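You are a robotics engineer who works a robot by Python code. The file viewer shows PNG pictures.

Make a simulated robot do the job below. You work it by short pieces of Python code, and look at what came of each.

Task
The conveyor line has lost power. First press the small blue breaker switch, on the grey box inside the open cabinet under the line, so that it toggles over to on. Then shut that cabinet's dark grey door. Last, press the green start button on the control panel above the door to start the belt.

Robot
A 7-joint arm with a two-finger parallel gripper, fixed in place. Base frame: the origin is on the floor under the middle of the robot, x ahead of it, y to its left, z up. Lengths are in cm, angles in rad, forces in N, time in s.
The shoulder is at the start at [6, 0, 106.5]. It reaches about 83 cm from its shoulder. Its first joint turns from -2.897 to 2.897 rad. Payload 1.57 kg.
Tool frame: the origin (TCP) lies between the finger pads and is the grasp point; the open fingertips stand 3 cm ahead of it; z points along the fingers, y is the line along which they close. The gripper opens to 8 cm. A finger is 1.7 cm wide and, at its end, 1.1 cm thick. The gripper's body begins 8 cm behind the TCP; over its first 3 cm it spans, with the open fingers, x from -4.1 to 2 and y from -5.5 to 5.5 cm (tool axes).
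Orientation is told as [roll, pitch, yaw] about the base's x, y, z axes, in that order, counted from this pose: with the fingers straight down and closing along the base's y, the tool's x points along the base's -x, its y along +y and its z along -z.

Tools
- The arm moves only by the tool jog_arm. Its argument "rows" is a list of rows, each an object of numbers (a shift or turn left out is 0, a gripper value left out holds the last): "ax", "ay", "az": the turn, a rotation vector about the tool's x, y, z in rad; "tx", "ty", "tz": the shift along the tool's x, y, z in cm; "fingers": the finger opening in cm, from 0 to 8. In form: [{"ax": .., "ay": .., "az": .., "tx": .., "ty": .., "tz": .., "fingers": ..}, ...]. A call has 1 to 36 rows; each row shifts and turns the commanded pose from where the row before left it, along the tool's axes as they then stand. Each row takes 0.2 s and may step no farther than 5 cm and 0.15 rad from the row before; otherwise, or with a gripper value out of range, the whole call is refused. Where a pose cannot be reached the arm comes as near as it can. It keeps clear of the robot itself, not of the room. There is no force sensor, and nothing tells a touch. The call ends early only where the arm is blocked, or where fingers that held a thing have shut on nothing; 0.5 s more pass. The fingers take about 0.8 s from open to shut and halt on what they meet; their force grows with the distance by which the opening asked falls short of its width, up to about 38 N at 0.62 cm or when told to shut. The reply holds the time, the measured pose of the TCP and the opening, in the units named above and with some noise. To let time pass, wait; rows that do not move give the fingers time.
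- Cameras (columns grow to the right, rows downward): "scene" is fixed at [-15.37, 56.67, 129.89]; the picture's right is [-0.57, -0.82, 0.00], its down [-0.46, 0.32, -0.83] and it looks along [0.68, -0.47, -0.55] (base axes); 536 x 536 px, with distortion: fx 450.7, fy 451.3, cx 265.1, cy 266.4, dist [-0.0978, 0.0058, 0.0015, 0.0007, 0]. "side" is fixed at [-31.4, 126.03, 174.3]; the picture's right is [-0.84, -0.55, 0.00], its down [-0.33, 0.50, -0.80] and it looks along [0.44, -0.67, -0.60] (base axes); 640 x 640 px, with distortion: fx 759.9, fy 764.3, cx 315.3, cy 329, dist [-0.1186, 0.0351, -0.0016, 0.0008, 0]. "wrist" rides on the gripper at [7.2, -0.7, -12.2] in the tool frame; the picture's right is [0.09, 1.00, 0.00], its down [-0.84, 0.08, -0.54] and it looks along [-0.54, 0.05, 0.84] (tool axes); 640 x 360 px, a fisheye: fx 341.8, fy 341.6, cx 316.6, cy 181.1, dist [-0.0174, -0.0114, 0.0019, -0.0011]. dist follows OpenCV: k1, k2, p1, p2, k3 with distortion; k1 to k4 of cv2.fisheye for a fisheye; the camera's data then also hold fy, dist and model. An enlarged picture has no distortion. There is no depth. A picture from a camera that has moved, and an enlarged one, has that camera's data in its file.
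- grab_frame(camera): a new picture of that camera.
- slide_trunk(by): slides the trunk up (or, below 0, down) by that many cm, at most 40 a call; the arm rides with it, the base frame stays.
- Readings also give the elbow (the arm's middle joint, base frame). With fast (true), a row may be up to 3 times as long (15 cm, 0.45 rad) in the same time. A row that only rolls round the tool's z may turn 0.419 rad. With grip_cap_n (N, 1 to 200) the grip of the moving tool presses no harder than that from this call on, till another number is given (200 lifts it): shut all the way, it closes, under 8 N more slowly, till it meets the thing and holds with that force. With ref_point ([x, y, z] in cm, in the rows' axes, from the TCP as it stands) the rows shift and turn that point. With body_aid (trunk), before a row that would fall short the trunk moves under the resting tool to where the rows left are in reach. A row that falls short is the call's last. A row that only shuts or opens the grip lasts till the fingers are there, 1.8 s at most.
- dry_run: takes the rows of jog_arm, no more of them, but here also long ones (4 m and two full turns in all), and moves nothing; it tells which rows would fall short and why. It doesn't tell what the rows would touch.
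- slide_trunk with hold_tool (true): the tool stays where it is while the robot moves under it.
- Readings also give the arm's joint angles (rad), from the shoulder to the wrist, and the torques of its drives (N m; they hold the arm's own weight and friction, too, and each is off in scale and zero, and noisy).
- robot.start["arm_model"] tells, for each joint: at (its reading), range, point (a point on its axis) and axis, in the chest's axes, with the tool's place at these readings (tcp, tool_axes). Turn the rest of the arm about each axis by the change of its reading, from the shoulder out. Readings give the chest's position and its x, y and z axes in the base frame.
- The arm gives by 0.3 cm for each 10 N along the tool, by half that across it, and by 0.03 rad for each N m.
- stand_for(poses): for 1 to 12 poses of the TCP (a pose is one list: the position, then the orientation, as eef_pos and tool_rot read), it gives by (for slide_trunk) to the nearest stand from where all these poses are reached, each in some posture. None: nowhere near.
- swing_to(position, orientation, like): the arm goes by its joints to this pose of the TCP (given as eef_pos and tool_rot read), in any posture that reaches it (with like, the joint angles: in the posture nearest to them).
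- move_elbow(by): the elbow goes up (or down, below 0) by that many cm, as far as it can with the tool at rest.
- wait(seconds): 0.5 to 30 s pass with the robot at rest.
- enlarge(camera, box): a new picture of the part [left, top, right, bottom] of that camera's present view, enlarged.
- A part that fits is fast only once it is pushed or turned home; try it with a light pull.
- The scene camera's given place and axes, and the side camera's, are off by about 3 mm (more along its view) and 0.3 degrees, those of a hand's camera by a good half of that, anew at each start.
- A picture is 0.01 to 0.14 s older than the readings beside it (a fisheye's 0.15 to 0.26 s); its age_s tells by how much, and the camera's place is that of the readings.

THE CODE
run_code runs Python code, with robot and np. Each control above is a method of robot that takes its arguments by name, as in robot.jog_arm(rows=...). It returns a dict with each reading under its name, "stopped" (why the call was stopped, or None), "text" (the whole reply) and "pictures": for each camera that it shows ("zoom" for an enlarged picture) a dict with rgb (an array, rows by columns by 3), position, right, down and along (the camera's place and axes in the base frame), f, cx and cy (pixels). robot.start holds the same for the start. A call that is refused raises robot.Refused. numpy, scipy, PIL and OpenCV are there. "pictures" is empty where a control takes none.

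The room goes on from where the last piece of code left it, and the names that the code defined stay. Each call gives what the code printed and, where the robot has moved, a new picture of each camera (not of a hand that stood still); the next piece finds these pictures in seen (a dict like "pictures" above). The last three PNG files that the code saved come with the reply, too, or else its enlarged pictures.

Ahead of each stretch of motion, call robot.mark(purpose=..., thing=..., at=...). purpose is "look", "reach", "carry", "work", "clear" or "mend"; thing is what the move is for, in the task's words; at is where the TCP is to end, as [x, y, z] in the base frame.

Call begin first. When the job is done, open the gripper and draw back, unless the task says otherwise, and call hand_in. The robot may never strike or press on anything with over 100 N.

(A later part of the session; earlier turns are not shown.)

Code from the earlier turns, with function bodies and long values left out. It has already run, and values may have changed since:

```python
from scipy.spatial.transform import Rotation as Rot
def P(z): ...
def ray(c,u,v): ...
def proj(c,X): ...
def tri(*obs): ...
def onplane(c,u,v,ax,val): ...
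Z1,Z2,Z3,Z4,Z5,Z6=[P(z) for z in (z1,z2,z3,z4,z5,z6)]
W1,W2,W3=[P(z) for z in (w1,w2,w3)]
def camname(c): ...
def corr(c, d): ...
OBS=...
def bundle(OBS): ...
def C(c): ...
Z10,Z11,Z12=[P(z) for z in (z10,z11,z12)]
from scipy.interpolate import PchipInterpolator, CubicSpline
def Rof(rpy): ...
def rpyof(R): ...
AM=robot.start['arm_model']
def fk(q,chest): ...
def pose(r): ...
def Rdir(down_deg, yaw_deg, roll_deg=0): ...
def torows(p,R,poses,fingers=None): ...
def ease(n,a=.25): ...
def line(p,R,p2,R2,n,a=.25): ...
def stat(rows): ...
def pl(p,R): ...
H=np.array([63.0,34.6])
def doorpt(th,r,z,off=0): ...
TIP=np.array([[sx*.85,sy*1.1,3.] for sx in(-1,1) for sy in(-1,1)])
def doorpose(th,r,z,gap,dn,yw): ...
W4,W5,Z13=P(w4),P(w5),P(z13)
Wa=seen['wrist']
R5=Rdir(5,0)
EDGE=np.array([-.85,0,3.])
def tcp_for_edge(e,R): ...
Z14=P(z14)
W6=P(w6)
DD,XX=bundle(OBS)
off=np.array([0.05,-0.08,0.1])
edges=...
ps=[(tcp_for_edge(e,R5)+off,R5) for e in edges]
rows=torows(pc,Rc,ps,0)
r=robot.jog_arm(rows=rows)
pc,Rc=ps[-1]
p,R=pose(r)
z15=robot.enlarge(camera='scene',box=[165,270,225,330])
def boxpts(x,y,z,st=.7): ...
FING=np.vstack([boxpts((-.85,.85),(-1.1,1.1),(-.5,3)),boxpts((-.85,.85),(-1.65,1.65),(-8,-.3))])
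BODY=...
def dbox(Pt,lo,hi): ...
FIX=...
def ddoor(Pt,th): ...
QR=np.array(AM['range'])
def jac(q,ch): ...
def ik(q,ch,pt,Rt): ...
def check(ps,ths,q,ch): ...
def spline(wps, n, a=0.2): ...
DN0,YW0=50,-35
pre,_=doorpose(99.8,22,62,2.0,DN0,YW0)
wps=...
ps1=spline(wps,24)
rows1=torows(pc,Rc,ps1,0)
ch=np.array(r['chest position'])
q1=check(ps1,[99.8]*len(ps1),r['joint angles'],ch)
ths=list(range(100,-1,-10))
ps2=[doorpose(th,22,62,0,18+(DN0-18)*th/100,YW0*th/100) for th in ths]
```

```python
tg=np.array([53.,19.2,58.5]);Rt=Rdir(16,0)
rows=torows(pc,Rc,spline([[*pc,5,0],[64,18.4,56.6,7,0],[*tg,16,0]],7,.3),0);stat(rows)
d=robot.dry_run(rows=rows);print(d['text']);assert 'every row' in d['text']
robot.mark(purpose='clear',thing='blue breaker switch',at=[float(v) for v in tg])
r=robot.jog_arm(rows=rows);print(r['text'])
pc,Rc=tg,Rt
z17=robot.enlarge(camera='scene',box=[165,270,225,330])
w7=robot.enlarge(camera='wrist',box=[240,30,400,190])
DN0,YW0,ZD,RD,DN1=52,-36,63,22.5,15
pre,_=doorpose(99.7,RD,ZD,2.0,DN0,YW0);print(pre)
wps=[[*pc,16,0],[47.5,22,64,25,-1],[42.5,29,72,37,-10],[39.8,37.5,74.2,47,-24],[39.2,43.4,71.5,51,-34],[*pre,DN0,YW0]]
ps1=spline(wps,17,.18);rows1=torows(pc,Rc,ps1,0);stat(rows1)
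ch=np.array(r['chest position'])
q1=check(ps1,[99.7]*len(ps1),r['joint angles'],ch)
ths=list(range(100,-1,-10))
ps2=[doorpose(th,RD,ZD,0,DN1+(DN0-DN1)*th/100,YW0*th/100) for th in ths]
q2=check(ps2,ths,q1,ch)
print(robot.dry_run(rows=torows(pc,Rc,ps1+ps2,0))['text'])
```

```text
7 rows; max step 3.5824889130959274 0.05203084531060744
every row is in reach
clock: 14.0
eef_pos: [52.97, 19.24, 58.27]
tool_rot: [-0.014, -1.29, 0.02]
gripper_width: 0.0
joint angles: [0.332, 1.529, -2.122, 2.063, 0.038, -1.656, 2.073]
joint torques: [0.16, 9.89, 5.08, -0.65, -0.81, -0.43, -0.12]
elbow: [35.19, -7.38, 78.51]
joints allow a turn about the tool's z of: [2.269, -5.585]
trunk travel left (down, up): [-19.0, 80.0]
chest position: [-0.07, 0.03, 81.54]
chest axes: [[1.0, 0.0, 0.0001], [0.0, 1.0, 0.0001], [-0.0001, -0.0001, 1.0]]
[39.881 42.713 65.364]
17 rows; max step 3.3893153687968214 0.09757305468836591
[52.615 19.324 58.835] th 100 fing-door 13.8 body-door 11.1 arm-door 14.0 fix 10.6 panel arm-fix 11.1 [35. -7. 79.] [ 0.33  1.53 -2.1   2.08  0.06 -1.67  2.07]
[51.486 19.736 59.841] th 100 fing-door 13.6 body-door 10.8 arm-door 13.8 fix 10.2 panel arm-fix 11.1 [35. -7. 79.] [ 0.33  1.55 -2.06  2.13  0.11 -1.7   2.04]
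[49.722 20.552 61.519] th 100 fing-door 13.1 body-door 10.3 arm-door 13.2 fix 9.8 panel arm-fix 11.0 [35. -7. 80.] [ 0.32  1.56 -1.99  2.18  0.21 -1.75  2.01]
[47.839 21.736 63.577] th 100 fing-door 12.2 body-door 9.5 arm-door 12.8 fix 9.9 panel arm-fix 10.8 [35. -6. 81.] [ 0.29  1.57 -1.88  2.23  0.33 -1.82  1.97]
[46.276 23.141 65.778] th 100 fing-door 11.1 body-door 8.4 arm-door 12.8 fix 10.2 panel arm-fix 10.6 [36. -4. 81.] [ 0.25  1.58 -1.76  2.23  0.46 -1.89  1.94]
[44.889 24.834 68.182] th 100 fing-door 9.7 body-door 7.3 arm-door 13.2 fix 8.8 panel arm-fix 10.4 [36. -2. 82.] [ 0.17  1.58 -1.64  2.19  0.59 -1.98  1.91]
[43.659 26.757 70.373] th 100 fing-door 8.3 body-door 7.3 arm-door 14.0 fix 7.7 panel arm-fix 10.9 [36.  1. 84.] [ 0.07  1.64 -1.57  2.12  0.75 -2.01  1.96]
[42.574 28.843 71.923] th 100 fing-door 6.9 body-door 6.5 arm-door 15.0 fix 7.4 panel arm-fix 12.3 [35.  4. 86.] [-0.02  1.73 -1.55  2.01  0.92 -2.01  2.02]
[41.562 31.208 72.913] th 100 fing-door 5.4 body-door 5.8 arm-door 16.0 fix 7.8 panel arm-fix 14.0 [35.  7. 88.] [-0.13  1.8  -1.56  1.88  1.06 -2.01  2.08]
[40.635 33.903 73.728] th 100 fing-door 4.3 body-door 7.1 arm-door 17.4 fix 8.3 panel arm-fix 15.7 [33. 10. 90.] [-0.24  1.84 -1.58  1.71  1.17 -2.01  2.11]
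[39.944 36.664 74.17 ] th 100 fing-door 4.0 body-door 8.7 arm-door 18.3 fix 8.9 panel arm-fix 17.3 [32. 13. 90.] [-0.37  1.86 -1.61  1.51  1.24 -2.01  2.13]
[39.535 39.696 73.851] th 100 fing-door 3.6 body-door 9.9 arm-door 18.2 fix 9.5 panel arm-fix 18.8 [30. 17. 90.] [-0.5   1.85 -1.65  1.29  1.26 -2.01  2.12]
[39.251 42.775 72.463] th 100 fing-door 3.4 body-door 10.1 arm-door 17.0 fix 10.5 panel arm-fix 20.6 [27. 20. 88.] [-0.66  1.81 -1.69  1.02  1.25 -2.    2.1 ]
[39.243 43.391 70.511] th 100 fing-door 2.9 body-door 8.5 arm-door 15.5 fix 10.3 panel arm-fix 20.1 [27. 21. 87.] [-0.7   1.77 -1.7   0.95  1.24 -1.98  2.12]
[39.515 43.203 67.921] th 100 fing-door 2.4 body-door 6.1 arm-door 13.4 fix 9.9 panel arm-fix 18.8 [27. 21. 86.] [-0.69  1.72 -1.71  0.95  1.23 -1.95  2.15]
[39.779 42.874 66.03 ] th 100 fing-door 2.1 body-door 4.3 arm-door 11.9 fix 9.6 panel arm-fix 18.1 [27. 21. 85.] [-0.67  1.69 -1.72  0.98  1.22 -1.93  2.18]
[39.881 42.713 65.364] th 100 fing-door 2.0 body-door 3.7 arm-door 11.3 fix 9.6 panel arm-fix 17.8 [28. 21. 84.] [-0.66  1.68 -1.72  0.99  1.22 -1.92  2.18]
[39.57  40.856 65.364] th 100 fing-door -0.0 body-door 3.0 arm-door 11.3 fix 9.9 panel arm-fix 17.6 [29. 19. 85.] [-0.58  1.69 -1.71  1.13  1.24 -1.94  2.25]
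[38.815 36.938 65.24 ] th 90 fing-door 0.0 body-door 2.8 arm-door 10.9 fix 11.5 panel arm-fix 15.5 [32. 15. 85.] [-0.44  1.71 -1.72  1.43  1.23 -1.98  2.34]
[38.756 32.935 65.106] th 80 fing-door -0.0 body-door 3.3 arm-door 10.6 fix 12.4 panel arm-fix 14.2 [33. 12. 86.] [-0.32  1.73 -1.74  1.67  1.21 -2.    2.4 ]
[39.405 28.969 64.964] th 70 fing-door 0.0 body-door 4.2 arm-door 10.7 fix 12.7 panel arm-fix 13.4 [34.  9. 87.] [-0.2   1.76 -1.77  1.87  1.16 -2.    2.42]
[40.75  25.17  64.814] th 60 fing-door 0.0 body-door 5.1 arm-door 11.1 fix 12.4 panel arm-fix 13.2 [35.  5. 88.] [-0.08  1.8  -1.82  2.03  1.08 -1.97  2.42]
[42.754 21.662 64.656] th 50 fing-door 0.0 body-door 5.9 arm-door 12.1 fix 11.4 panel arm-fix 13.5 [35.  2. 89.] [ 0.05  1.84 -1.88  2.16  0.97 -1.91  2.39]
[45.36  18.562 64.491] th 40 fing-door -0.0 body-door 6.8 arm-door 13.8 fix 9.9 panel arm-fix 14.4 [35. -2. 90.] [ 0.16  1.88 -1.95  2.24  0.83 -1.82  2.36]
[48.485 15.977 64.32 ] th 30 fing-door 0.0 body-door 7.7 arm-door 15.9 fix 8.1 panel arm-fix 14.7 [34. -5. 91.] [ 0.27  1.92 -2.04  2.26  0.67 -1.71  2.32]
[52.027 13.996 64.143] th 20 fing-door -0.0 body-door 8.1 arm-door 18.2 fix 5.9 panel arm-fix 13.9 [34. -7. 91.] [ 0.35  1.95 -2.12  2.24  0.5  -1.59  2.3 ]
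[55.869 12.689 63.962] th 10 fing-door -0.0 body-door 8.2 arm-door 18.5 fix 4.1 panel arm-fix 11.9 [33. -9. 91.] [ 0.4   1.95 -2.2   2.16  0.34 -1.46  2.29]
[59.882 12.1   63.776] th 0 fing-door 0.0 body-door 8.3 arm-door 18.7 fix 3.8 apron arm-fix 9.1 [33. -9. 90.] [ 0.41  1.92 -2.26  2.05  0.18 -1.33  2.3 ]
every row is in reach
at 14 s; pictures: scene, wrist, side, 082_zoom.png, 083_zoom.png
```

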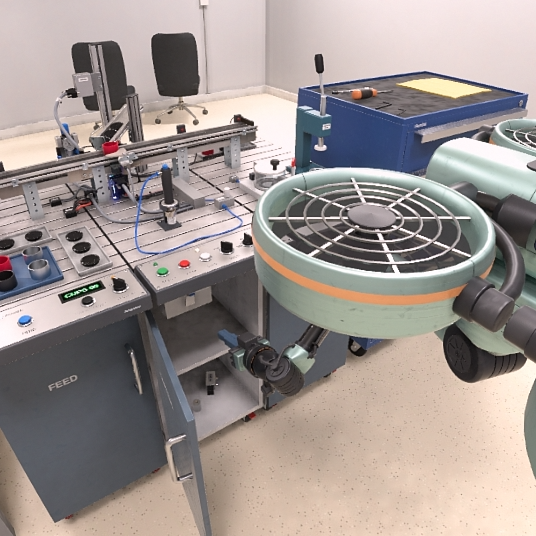

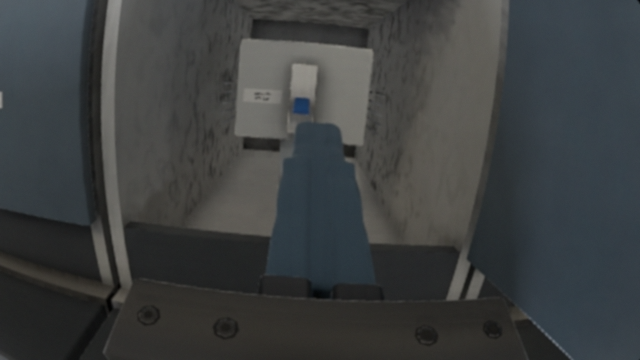

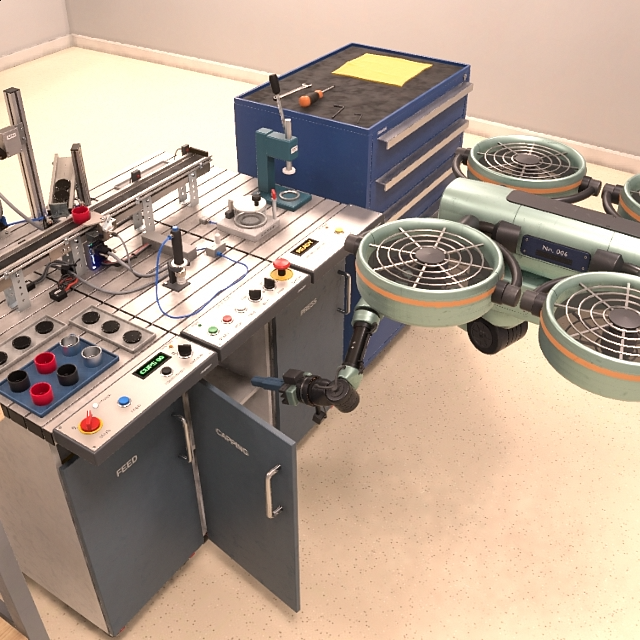

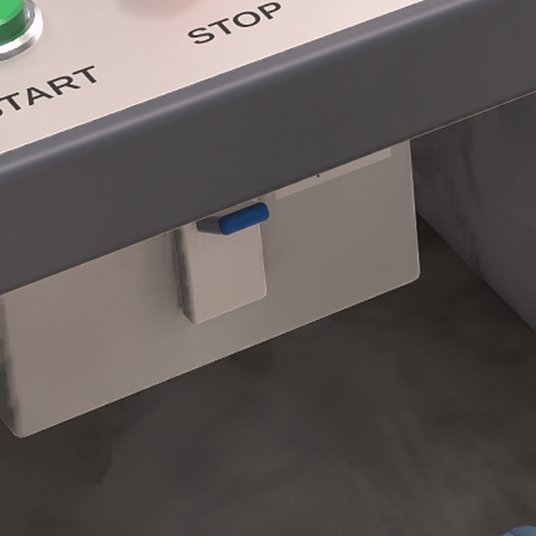

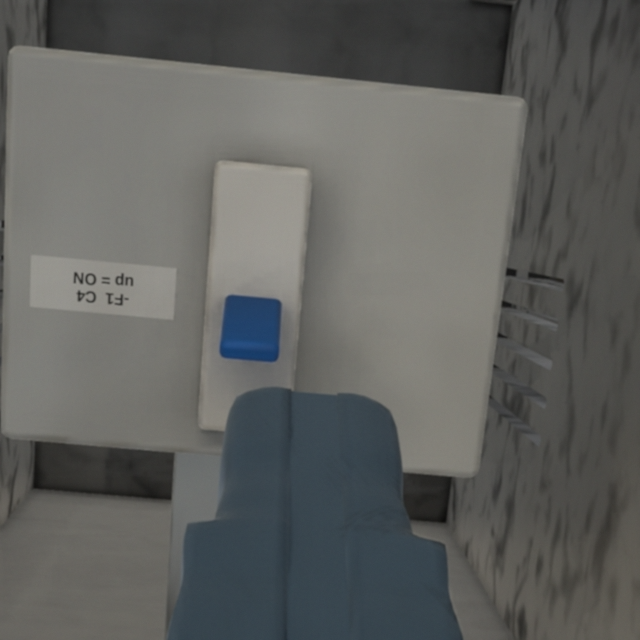

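```python
Wb=seen['wrist']
print('press door top corner',tri((C(Wa),139,166),(C(Wb),91,224)))
robot.mark(purpose='reach',thing='dark grey cabinet door',at=[float(v) for v in pre])
r=robot.jog_arm(rows=rows1);print(r['text'])
pc,Rc=ps1[-1]
z18=robot.enlarge(camera='side',box=[170,300,380,510])
```

```text
press door top corner (array([63.599, -0.102, 67.673]), [0.02, 0.02])
clock: 17.8
eef_pos: [39.86, 42.71, 65.21]
tool_rot: [-0.005, -0.664, -0.622]
gripper_width: 0.0
joint angles: [-0.677, 1.744, -1.841, 0.99, 1.344, -1.859, 2.204]
joint torques: [-0.24, 15.04, 3.75, -2.4, -0.62, -0.36, -0.21]
elbow: [27.5, 21.02, 85.9]
joints allow a turn about the tool's z of: [0.873, -5.236]
trunk travel left (down, up): [-19.0, 80.0]
chest position: [-0.09, 0.04, 81.48]
chest axes: [[1.0, 0.0, 0.0], [0.0, 1.0, -0.0001], [0.0, 0.0001, 1.0]]
at 18 s; pictures: scene, wrist, side, 087_zoom.png
```

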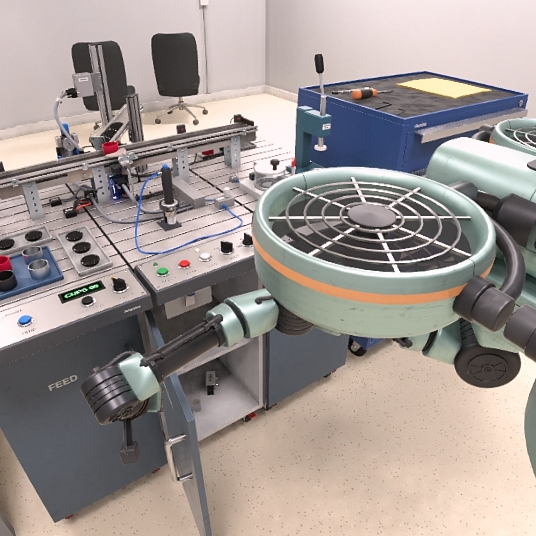

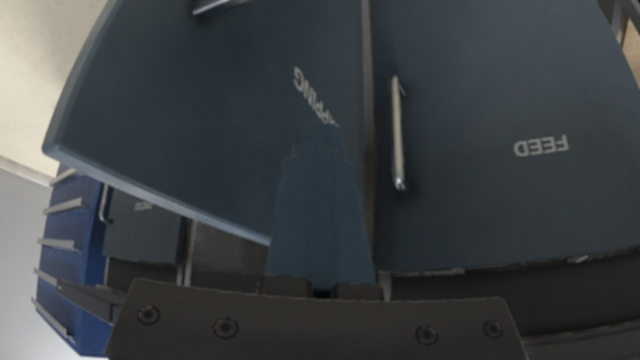

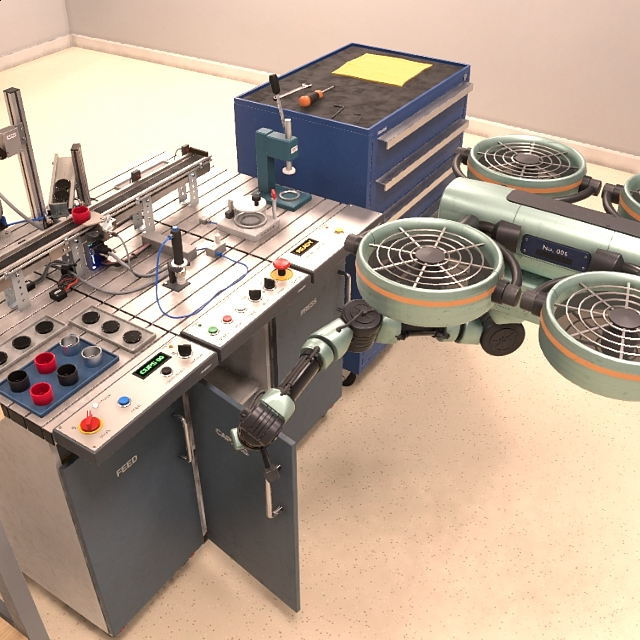

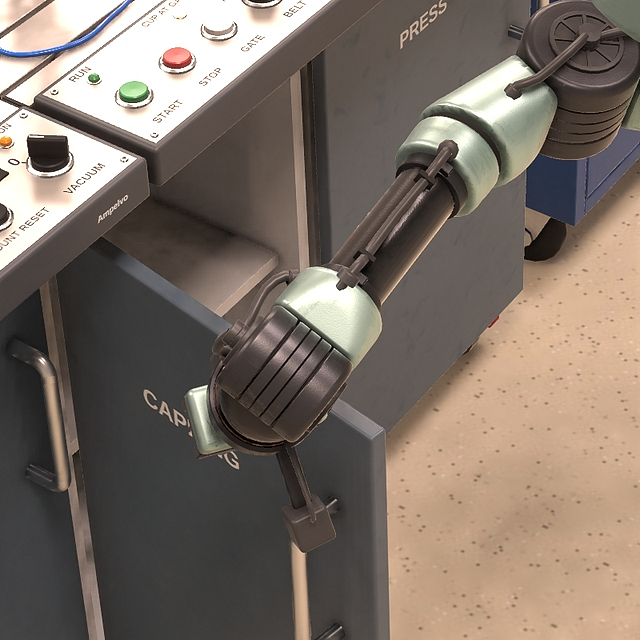

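```python
w8=robot.enlarge(camera='wrist',box=[500,110,580,185]);W8=P(w8)
z19=robot.enlarge(camera='scene',box=[38,358,88,408]);Z19=P(z19)
z20=robot.enlarge(camera='side',box=[102,441,152,491]);Z20=P(z20)
```

```text
at 18 s; pictures: 089_zoom.png, 090_zoom.png, 091_zoom.png
```

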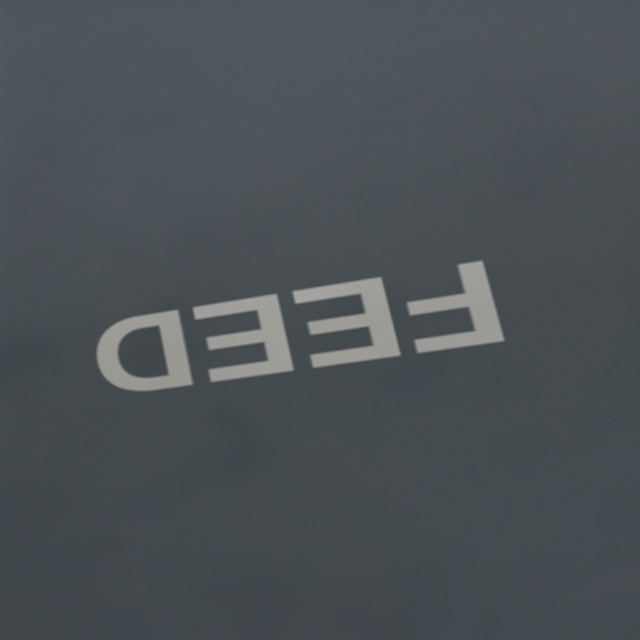

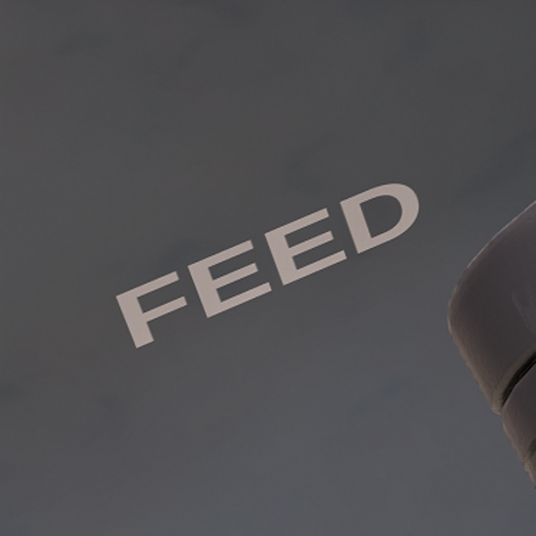

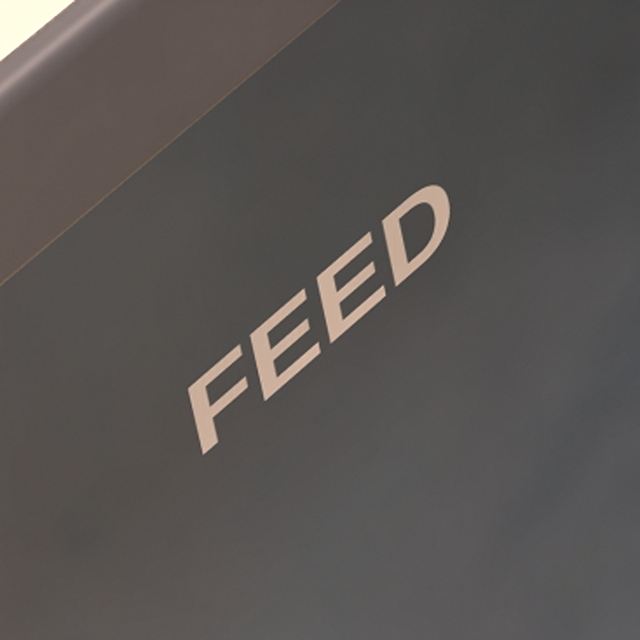

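```python
for a,b,c in (((504,341),(116,296),(187,388)),((483,260),(137,349),(203,456)),((193,385),(338,202),(380,223)),((178,310),(358,254),(395,288))):
    print(tri((C(W8),*a),(C(Z19),*b),(C(Z20),*c)),tri((W8,*a),(Z19,*b),(Z20,*c)))
def dp(th): 
    s=min(max(th,0),100)/100
    return doorpose(th,RD,ZD,0,DN1+(DN0-DN1)*s,YW0*s)
steps=np.array([1.5,2.2,2.2,2.6,3.3,4.2]+[5]*14+[4.5,3.8,3.1,2.4,1.8,1.3,1.0,.7])
th0=104.8
ths=th0-np.cumsum(steps)*(th0-0.0)/steps.sum();print(ths)
ps2=[dp(t) for t in ths];rows2=torows(pc,Rc,ps2,0);stat(rows2);print(rows2[0])
print(robot.dry_run(rows=rows2)['text'])
```

```text
(array([63.033, 58.076, 56.753]), [0.07, 0.15, 0.1]) (array([63.036, 58.183, 56.729]), [0.28, 0.43, 0.35])
(array([62.999, 58.088, 55.126]), [0.07, 0.14, 0.09]) (array([63.007, 58.194, 55.094]), [0.28, 0.42, 0.35])
(array([63.029, 53.516, 56.745]), [0.08, 0.13, 0.07]) (array([62.989, 53.625, 56.755]), [0.31, 0.44, 0.36])
(array([63.   , 53.502, 55.131]), [0.07, 0.12, 0.08]) (array([62.966, 53.609, 55.134]), [0.29, 0.42, 0.34])
[103.297 101.093  98.889  96.284  92.977  88.769  83.76   78.75   73.741  68.731  63.722  58.712  53.702  48.693  43.683  38.674  33.664  28.655
  23.645  18.636  14.127  10.32    7.214   4.809   3.006   1.703   0.701  -0.   ]
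28 rows; max step 2.0375225905559886 0.04513530345531598
{'tx': -0.297400949831532, 'ty': -0.48327656212185766, 'tz': 0.23235508741280325, 'ax': 0.0, 'ay': 0.0, 'az': 0.0, 'fingers': 0.0}
every row is in reach
at 18 s; pictures: scene, wrist, side
```

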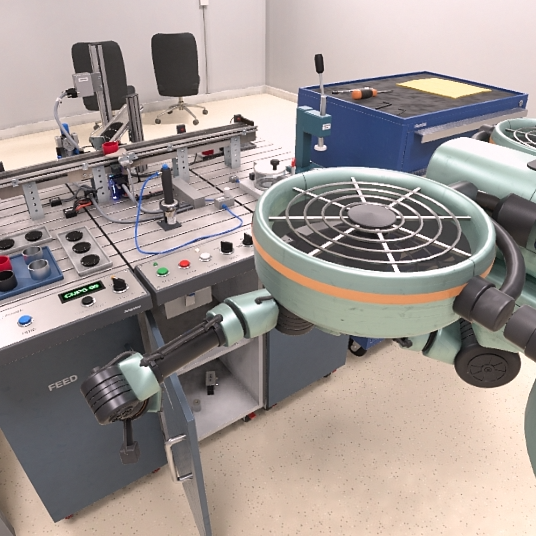

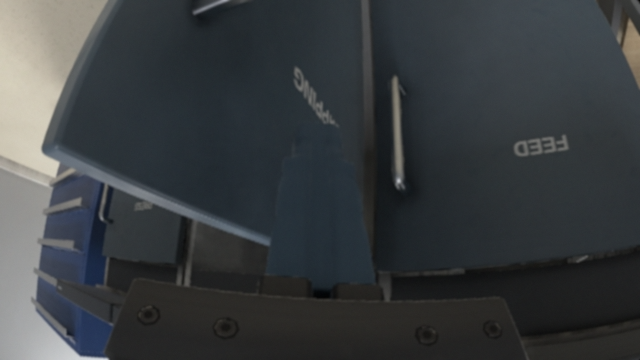

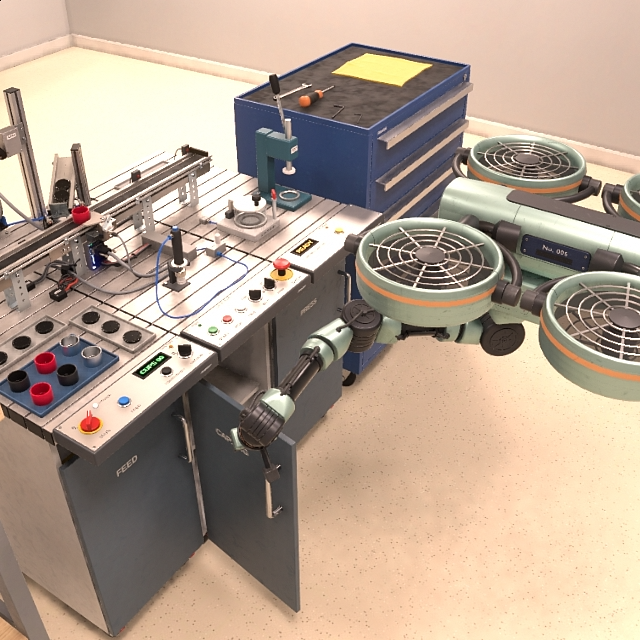

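```python
ths=th0-np.cumsum(steps)*(th0+0.4)/steps.sum()
ps2=[dp(t) for t in ths];rows2=torows(pc,Rc,ps2,0)
robot.mark(purpose='work',thing='dark grey cabinet door',at=[float(v) for v in ps2[-1][0]])
r=robot.jog_arm(rows=rows2);print(r['text'])
pc,Rc=ps2[-1];print('cmd',pc,rpyof(Rc))
p,R=pose(r);print('edge',p+R@EDGE)
z21=robot.enlarge(camera='scene',box=[120,250,340,470]);Z21=P(z21)
z22=robot.enlarge(camera='side',box=[140,300,390,550]);Z22=P(z22)
```

```text
clock: 23.6
eef_pos: [59.74, 12.06, 63.78]
tool_rot: [-0.018, -1.307, 0.016]
gripper_width: 0.0
joint angles: [0.48, 1.833, -2.169, 2.047, 0.147, -1.356, 2.183]
joint torques: [0.05, 10.45, 4.78, -3.22, -1.08, 0.2, -0.13]
elbow: [33.19, -11.26, 87.46]
joints allow a turn about the tool's z of: [2.443, -1.047]
trunk travel left (down, up): [-19.0, 80.0]
chest position: [-0.13, 0.03, 81.48]
chest axes: [[1.0, 0.0, 0.0008], [0.0, 1.0, 0.0002], [-0.0008, -0.0002, 1.0]]
cmd [60.032 12.099 63.776] [ 0.    -1.309  0.   ]
edge [62.858 12.056 63.818]
at 24 s; pictures: scene, wrist, side, 095_zoom.png, 096_zoom.png
```

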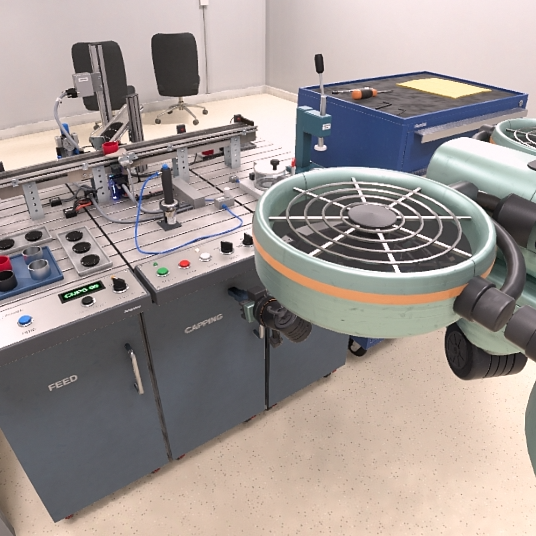

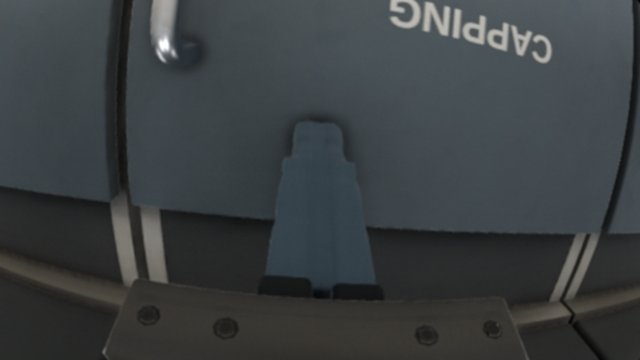

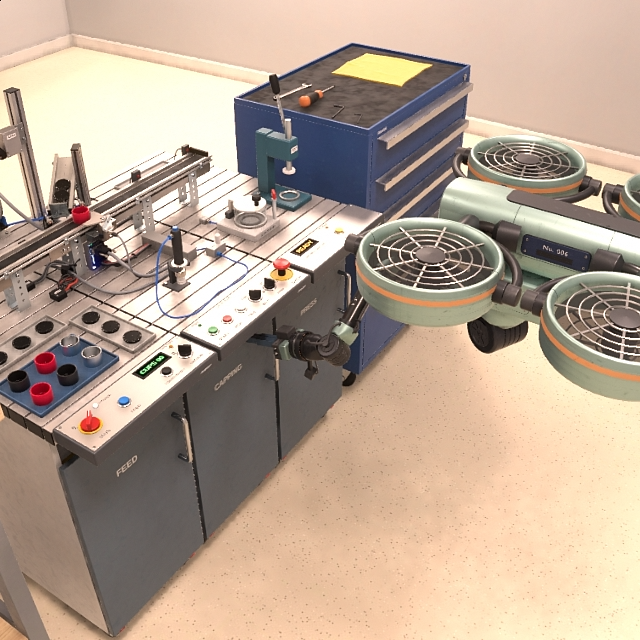

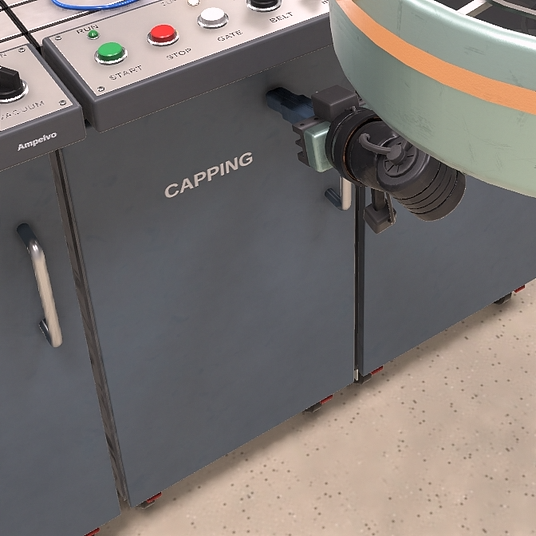

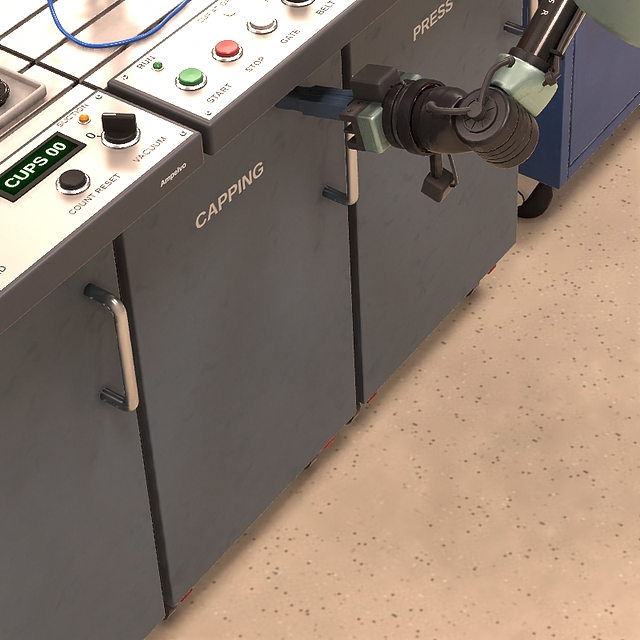

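```python
for uv in ((131,505),(353,383),(364,377),(535,283),(120,513)): print(onplane(C(Z21),*uv,2,9.7))
print('green',tri((C(Z10),202,269),(C(Z3),173,316),(C(W1),417,385)),onplane(C(Z10),157,280,2,79.85),onplane(C(Z10),247,262,2,79.85))
print('bezel',tri((C(Z10),205,294),(C(Z3),174,323),(C(W1),413,378)))
G=np.array([56.17,31.3,79.87])
DNB,YWB=76,18
RB=Rdir(DNB,YWB)
LEAD=np.array([-.45,0,3.])
print([ (RB@np.array([s,0,3]))[2] for s in (-.85,.85)])
LEAD=np.array([.4,0,3.])
def btn(h): return G+[0,0,h]-RB@LEAD
print(btn(2))
wA=[[*pc,15,0],[54,12.6,63.9,17,1],[48,15.5,66.5,26,4]]
wB=[[44.6,19.5,74,42,9],[45.3,24,83,57,13],[50,28.4,87.3,70,16],[54.2,30.6,86.6,75,18],[*btn(1.8),DNB,YWB]]
ps3=spline(wA+wB,22,.2);rows3=torows(pc,Rc,ps3,0);stat(rows3)
ch=np.array(r['chest position'])
check(ps3,[0]*len(ps3),r['joint angles'],ch)
print(robot.dry_run(rows=torows(pc,Rc,ps3+[(btn(-.7),RB),(btn(4),RB),(np.array([48,27,91.]),Rdir(62,15))],0))['text'])
```

```text
[63.267 34.763  9.7  ]
[62.758  2.044  9.7  ]
[62.724  0.228  9.7  ]
[ 62.24  -31.055   9.7  ]
[63.051 36.316  9.7  ]
green (array([56.16 , 31.284, 79.927]), [0.05, 0.02, 0.05]) [56.523 32.246 79.85 ] [56.05  30.293 79.85 ]
bezel (array([56.134, 31.298, 79.384]), [0.06, 0.06, 0.02])
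[np.float64(-2.7052535675682714), np.float64(-3.1165207900877068)]
[55.849 31.196 84.878]
22 rows; max step 2.9474191135889023 0.08571459923596308
[59.672 12.101 63.777] th 0 fing-door 0.2 body-door 8.5 arm-door 18.9 fix 3.8 panel arm-fix 9.4 [ 33. -12.  88.] [ 0.49  1.84 -2.17  2.05  0.14 -1.35  2.19]
[58.609 12.13  63.783] th 0 fing-door 1.3 body-door 9.5 arm-door 19.8 fix 4.1 panel arm-fix 10.3 [ 33. -12.  88.] [ 0.49  1.84 -2.17  2.09  0.14 -1.38  2.19]
[56.903 12.245 63.809] th 0 fing-door 3.0 body-door 11.0 arm-door 21.4 fix 4.4 panel arm-fix 11.6 [ 33. -12.  88.] [ 0.5   1.85 -2.16  2.15  0.15 -1.42  2.2 ]
[54.676 12.502 63.873] th 0 fing-door 5.2 body-door 13.1 arm-door 23.5 fix 5.3 panel arm-fix 13.2 [ 33. -12.  88.] [ 0.51  1.86 -2.15  2.23  0.16 -1.47  2.2 ]
[52.058 13.144 64.248] th 0 fing-door 7.8 body-door 15.8 arm-door 26.1 fix 6.7 panel arm-fix 14.6 [ 32. -12.  89.] [ 0.51  1.88 -2.12  2.32  0.21 -1.51  2.19]
[49.607 14.38  65.323] th 0 fing-door 10.2 body-door 18.6 arm-door 28.9 fix 7.9 panel arm-fix 15.8 [ 32. -12.  90.] [ 0.51  1.91 -2.04  2.39  0.34 -1.52  2.17]
[47.838 15.631 66.661] th 0 fing-door 12.0 body-door 20.9 arm-door 31.3 fix 8.5 panel arm-fix 17.0 [ 32. -12.  92.] [ 0.52  1.96 -1.94  2.43  0.49 -1.5   2.13]
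[46.482 16.743 68.412] th 0 fing-door 13.4 body-door 22.5 arm-door 32.9 fix 7.8 panel arm-fix 18.3 [ 31. -12.  94.] [ 0.55  2.01 -1.81  2.45  0.66 -1.44  2.06]
[45.344 17.86  70.624] th 0 fing-door 14.8 body-door 23.9 arm-door 34.4 fix 6.6 panel arm-fix 19.4 [ 30. -12.  96.] [ 0.58  2.07 -1.67  2.43  0.87 -1.38  1.97]
[44.678 18.991 72.986] th 0 fing-door 15.9 body-door 25.1 arm-door 35.7 fix 5.3 panel arm-fix 19.9 [ 29. -12.  97.] [ 0.61  2.12 -1.54  2.38  1.08 -1.32  1.85]
[44.617 20.139 75.306] th 0 fing-door 16.8 body-door 26.1 arm-door 36.6 fix 4.1 panel arm-fix 20.3 [ 28. -12.  98.] [ 0.61  2.15 -1.45  2.29  1.26 -1.3   1.71]
[44.729 21.28  77.846] th 0 fing-door 17.8 body-door 27.3 arm-door 37.8 fix 3.7 panel arm-fix 21.2 [ 28. -11.  99.] [ 0.6   2.16 -1.38  2.18  1.42 -1.31  1.57]
[44.935 22.453 80.371] th 0 fing-door 19.0 body-door 28.7 arm-door 39.1 fix 3.6 panel arm-fix 22.3 [ 28. -10.  99.] [ 0.55  2.16 -1.33  2.05  1.54 -1.36  1.44]
[45.223 23.698 82.572] th 0 fing-door 20.1 body-door 29.8 arm-door 40.2 fix 3.6 panel arm-fix 23.5 [29. -9. 99.] [ 0.49  2.16 -1.31  1.91  1.64 -1.43  1.33]
[45.939 25.091 84.469] th 0 fing-door 20.9 body-door 30.6 arm-door 40.8 fix 4.1 panel arm-fix 23.4 [30. -7. 99.] [ 0.4   2.16 -1.31  1.74  1.72 -1.5   1.21]
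[47.582 26.626 86.275] th 0 fing-door 21.1 body-door 31.0 arm-door 40.3 fix 4.8 panel arm-fix 22.9 [30. -4. 99.] [ 0.27  2.16 -1.36  1.52  1.78 -1.58  1.07]
[49.601 28.121 87.266] th 0 fing-door 20.7 body-door 30.8 arm-door 39.5 fix 5.0 panel arm-fix 22.0 [31. -0. 98.] [ 0.13  2.15 -1.42  1.27  1.8  -1.65  0.93]
[51.908 29.524 87.135] th 0 fing-door 19.4 body-door 29.7 arm-door 38.2 fix 4.7 panel arm-fix 20.8 [31.  3. 97.] [-0.02  2.12 -1.49  1.02  1.79 -1.7   0.78]
[53.92  30.482 86.693] th 0 fing-door 18.1 body-door 28.6 arm-door 37.0 fix 4.3 panel arm-fix 20.1 [31.  7. 96.] [-0.15  2.09 -1.55  0.78  1.77 -1.74  0.64]
[55.057 30.936 85.883] th 0 fing-door 16.9 body-door 27.4 arm-door 36.1 fix 3.5 panel arm-fix 19.2 [31.  9. 96.] [-0.23  2.06 -1.58  0.64  1.74 -1.74  0.57]
[55.659 31.14  84.992] th 0 fing-door 15.9 body-door 26.4 arm-door 35.2 fix 2.6 panel arm-fix 18.4 [31. 10. 95.] [-0.25  2.04 -1.59  0.6   1.73 -1.74  0.55]
[55.849 31.196 84.678] th 0 fing-door 15.5 body-door 26.1 arm-door 34.9 fix 2.3 panel arm-fix 18.1 [31. 10. 95.] [-0.26  2.04 -1.6   0.59  1.73 -1.73  0.54]
every row is in reach
at 24 s; pictures: scene, wrist, side
```

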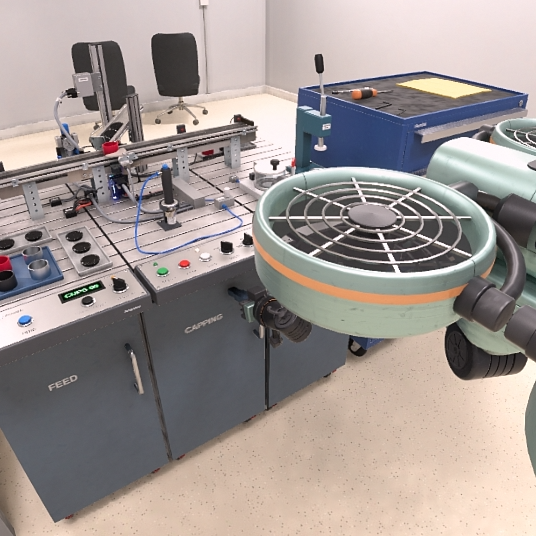

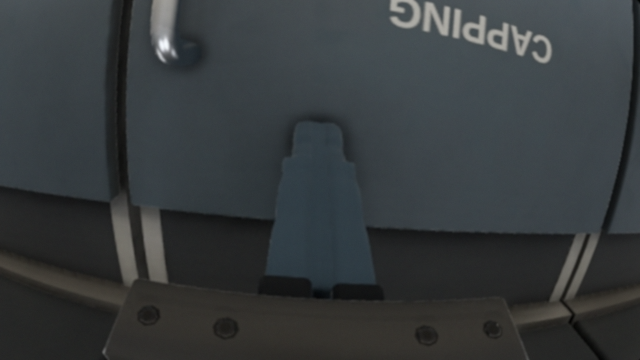

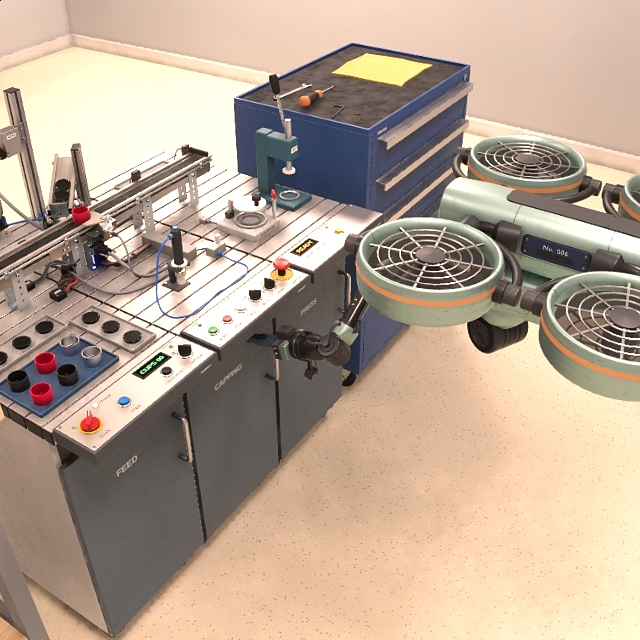

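```python
tg=np.array([51.,13.8,64.8]);Rt=Rdir(21,2)
rows=torows(pc,Rc,spline([[*pc,15,0],[55.5,12.5,63.9,17,0.5],[*tg,21,2]],5,.3),0);stat(rows)
d=robot.dry_run(rows=rows);print(d['text']);assert 'every row' in d['text']
robot.mark(purpose='clear',thing='dark grey cabinet door',at=[float(v) for v in tg])
r=robot.jog_arm(rows=rows);print(r['text'])
pc,Rc=tg,Rt
z23=robot.enlarge(camera='scene',box=[120,250,340,470]);Z23=P(z23)
DNB,YWB=75,20;RB=Rdir(DNB,YWB);G=np.array([56.16,31.29,79.9])
wB=[[*pc,21,2],[47,16.2,67.7,29,5],[44.3,19.8,74.3,42,9],[45.0,24,83,57,13],[50,28.4,87.3,69,17],[54.2,30.6,86.6,74,20],[*btn(1.8),DNB,YWB]]
ps3=spline(wB,18,.2);rows3=torows(pc,Rc,ps3,0);stat(rows3)
check(ps3,[0]*len(ps3),r['joint angles'],np.array(r['chest position']))
print(robot.dry_run(rows=torows(pc,Rc,ps3+[(btn(-.7),RB),(btn(4),RB),(np.array([48,27,91.]),Rdir(62,15))],0))['text'])
```

```text
5 rows; max step 2.5832291667289886 0.04112036299338225
every row is in reach
clock: 25.2
eef_pos: [51.0, 14.0, 64.5]
tool_rot: [0.004, -1.206, 0.03]
gripper_width: 0.0
joint angles: [0.532, 1.834, -2.047, 2.344, 0.262, -1.538, 2.122]
joint torques: [-0.37, 8.8, 4.71, -1.28, -0.84, -0.66, -0.16]
elbow: [32.52, -12.4, 88.06]
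joints allow a turn about the tool's z of: [2.443, -0.698]
trunk travel left (down, up): [-19.0, 80.0]
chest position: [-0.09, 0.04, 81.48]
chest axes: [[1.0, 0.0, 0.0], [0.0, 1.0, 0.0], [0.0, 0.0, 1.0]]
18 rows; max step 2.8995469785497288 0.07851551389007046
[50.675 13.96  64.955] th 0 fing-door 9.2 body-door 17.4 arm-door 27.8 fix 7.2 panel arm-fix 15.1 [ 32. -13.  88.] [ 0.54  1.85 -2.03  2.36  0.28 -1.53  2.11]
[49.727 14.44  65.457] th 0 fing-door 10.1 body-door 18.5 arm-door 28.9 fix 7.7 panel arm-fix 15.6 [ 32. -13.  89.] [ 0.55  1.86 -1.99  2.39  0.34 -1.53  2.1 ]
[48.298 15.244 66.407] th 0 fing-door 11.6 body-door 20.3 arm-door 30.6 fix 8.2 panel arm-fix 16.4 [ 32. -13.  90.] [ 0.55  1.89 -1.93  2.43  0.44 -1.52  2.07]
[46.815 16.374 67.955] th 0 fing-door 13.1 body-door 22.1 arm-door 32.5 fix 8.0 panel arm-fix 17.6 [ 31. -13.  91.] [ 0.56  1.93 -1.81  2.45  0.59 -1.5   2.03]
[45.591 17.548 69.929] th 0 fing-door 14.4 body-door 23.5 arm-door 34.0 fix 7.0 panel arm-fix 18.9 [ 31. -13.  93.] [ 0.58  1.98 -1.68  2.45  0.78 -1.46  1.95]
[44.643 18.727 72.185] th 0 fing-door 15.8 body-door 25.0 arm-door 35.5 fix 5.9 panel arm-fix 20.0 [ 30. -12.  95.] [ 0.59  2.02 -1.55  2.41  0.98 -1.42  1.86]
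[44.3   19.893 74.483] th 0 fing-door 16.8 body-door 26.1 arm-door 36.6 fix 4.8 panel arm-fix 20.5 [ 29. -12.  96.] [ 0.59  2.05 -1.45  2.34  1.16 -1.4   1.75]
[44.367 21.01  76.929] th 0 fing-door 17.7 body-door 27.1 arm-door 37.6 fix 4.0 panel arm-fix 21.1 [ 29. -12.  97.] [ 0.58  2.08 -1.37  2.23  1.32 -1.39  1.62]
[44.539 22.109 79.484] th 0 fing-door 18.8 body-door 28.4 arm-door 38.9 fix 3.9 panel arm-fix 22.1 [ 29. -11.  97.] [ 0.55  2.1  -1.31  2.11  1.46 -1.42  1.49]
[44.804 23.26  81.831] th 0 fing-door 20.0 body-door 29.6 arm-door 40.1 fix 3.8 panel arm-fix 23.2 [29. -9. 98.] [ 0.5   2.12 -1.28  1.98  1.58 -1.46  1.38]
[45.259 24.544 83.748] th 0 fing-door 20.9 body-door 30.5 arm-door 40.4 fix 4.2 panel arm-fix 23.3 [30. -8. 98.] [ 0.43  2.13 -1.28  1.83  1.67 -1.51  1.27]
[46.695 26.027 85.643] th 0 fing-door 21.2 body-door 31.0 arm-door 40.1 fix 4.6 panel arm-fix 22.9 [30. -5. 98.] [ 0.33  2.14 -1.31  1.63  1.73 -1.57  1.14]
[48.743 27.547 87.022] th 0 fing-door 21.0 body-door 31.1 arm-door 39.5 fix 5.0 panel arm-fix 22.1 [31. -2. 98.] [ 0.2   2.14 -1.36  1.39  1.77 -1.63  0.99]
[50.887 28.953 87.259] th 0 fing-door 20.0 body-door 30.2 arm-door 38.5 fix 4.8 panel arm-fix 21.0 [31.  1. 98.] [ 0.07  2.12 -1.43  1.16  1.77 -1.68  0.85]
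[53.356 30.235 86.852] th 0 fing-door 18.5 body-door 28.9 arm-door 37.2 fix 4.4 panel arm-fix 20.0 [32.  5. 96.] [-0.08  2.09 -1.49  0.89  1.75 -1.72  0.68]
[54.825 30.842 86.136] th 0 fing-door 17.3 body-door 27.7 arm-door 36.2 fix 3.7 panel arm-fix 19.3 [31.  8. 96.] [-0.18  2.06 -1.53  0.73  1.73 -1.73  0.58]
[55.564 31.092 85.087] th 0 fing-door 16.0 body-door 26.5 arm-door 35.2 fix 2.7 panel arm-fix 18.4 [31.  8. 95.] [-0.21  2.04 -1.55  0.68  1.71 -1.72  0.55]
[55.793 31.157 84.701] th 0 fing-door 15.6 body-door 26.1 arm-door 34.9 fix 2.3 panel arm-fix 18.0 [32.  9. 95.] [-0.21  2.03 -1.55  0.67  1.71 -1.72  0.55]
every row is in reach
at 25 s; pictures: scene, wrist, side, 102_zoom.png
```

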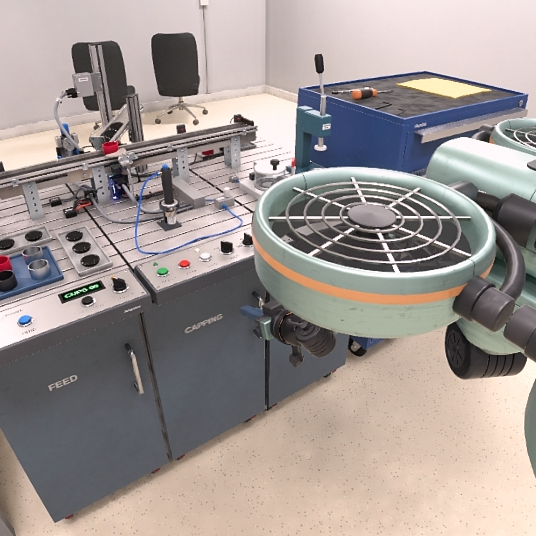

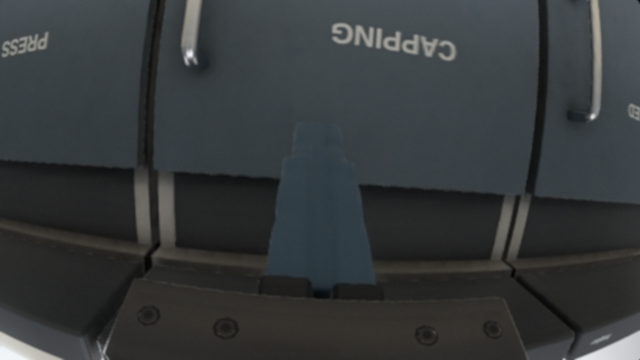

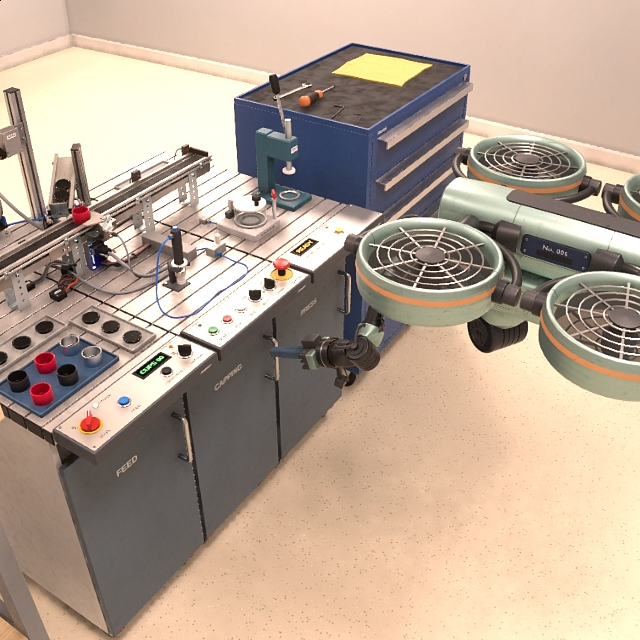

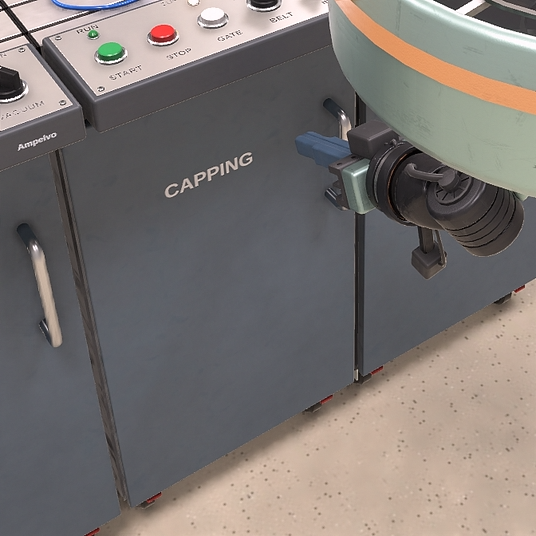

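```python
robot.mark(purpose='reach',thing='green start button',at=[float(v) for v in ps3[-1][0]])
r=robot.jog_arm(rows=rows3);print(r['text'])
pc,Rc=ps3[-1];p,R=pose(r);print('cmd',pc,'lead',p+R@LEAD)
z24=robot.enlarge(camera='scene',box=[135,235,195,295]);Z24=P(z24)
z25=robot.enlarge(camera='side',box=[185,295,245,355]);Z25=P(z25)
w9=robot.enlarge(camera='wrist',box=[220,20,420,190]);W9=P(w9)
for c in (Z24,Z25,W9): print(proj(C(c),p+TIP@R.T).round(0).tolist(),proj(C(c),G))
```

```text
clock: 29.1
eef_pos: [55.57, 31.14, 84.61]
tool_rot: [0.002, -0.263, 0.351]
gripper_width: 0.0
joint angles: [-0.197, 1.95, -1.332, 0.717, 1.501, -1.787, 0.576]
joint torques: [0.14, 14.43, 3.51, -0.65, -0.37, 0.39, -0.12]
elbow: [32.47, 8.08, 93.11]
joints allow a turn about the tool's z of: [2.443, -3.491]
trunk travel left (down, up): [-19.0, 80.0]
chest position: [0.04, 0.01, 81.59]
chest axes: [[1.0, 0.0, -0.0001], [0.0, 1.0, 0.0], [0.0001, 0.0, 1.0]]
cmd [55.793 31.157 84.701] lead [55.938 31.281 81.609]
[[239.0, 206.0], [166.0, 249.0], [294.0, 245.0], [221.0, 290.0]] [[248.52  316.137]]
[[258.0, 243.0], [220.0, 308.0], [339.0, 272.0], [303.0, 337.0]] [[297.576 363.678]]
[[236.0, 475.0], [361.0, 485.0], [242.0, 385.0], [373.0, 396.0]] [[302.284 364.058]]
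at 29 s; pictures: scene, wrist, side, 106_zoom.png, 107_zoom.png, 108_zoom.png
```

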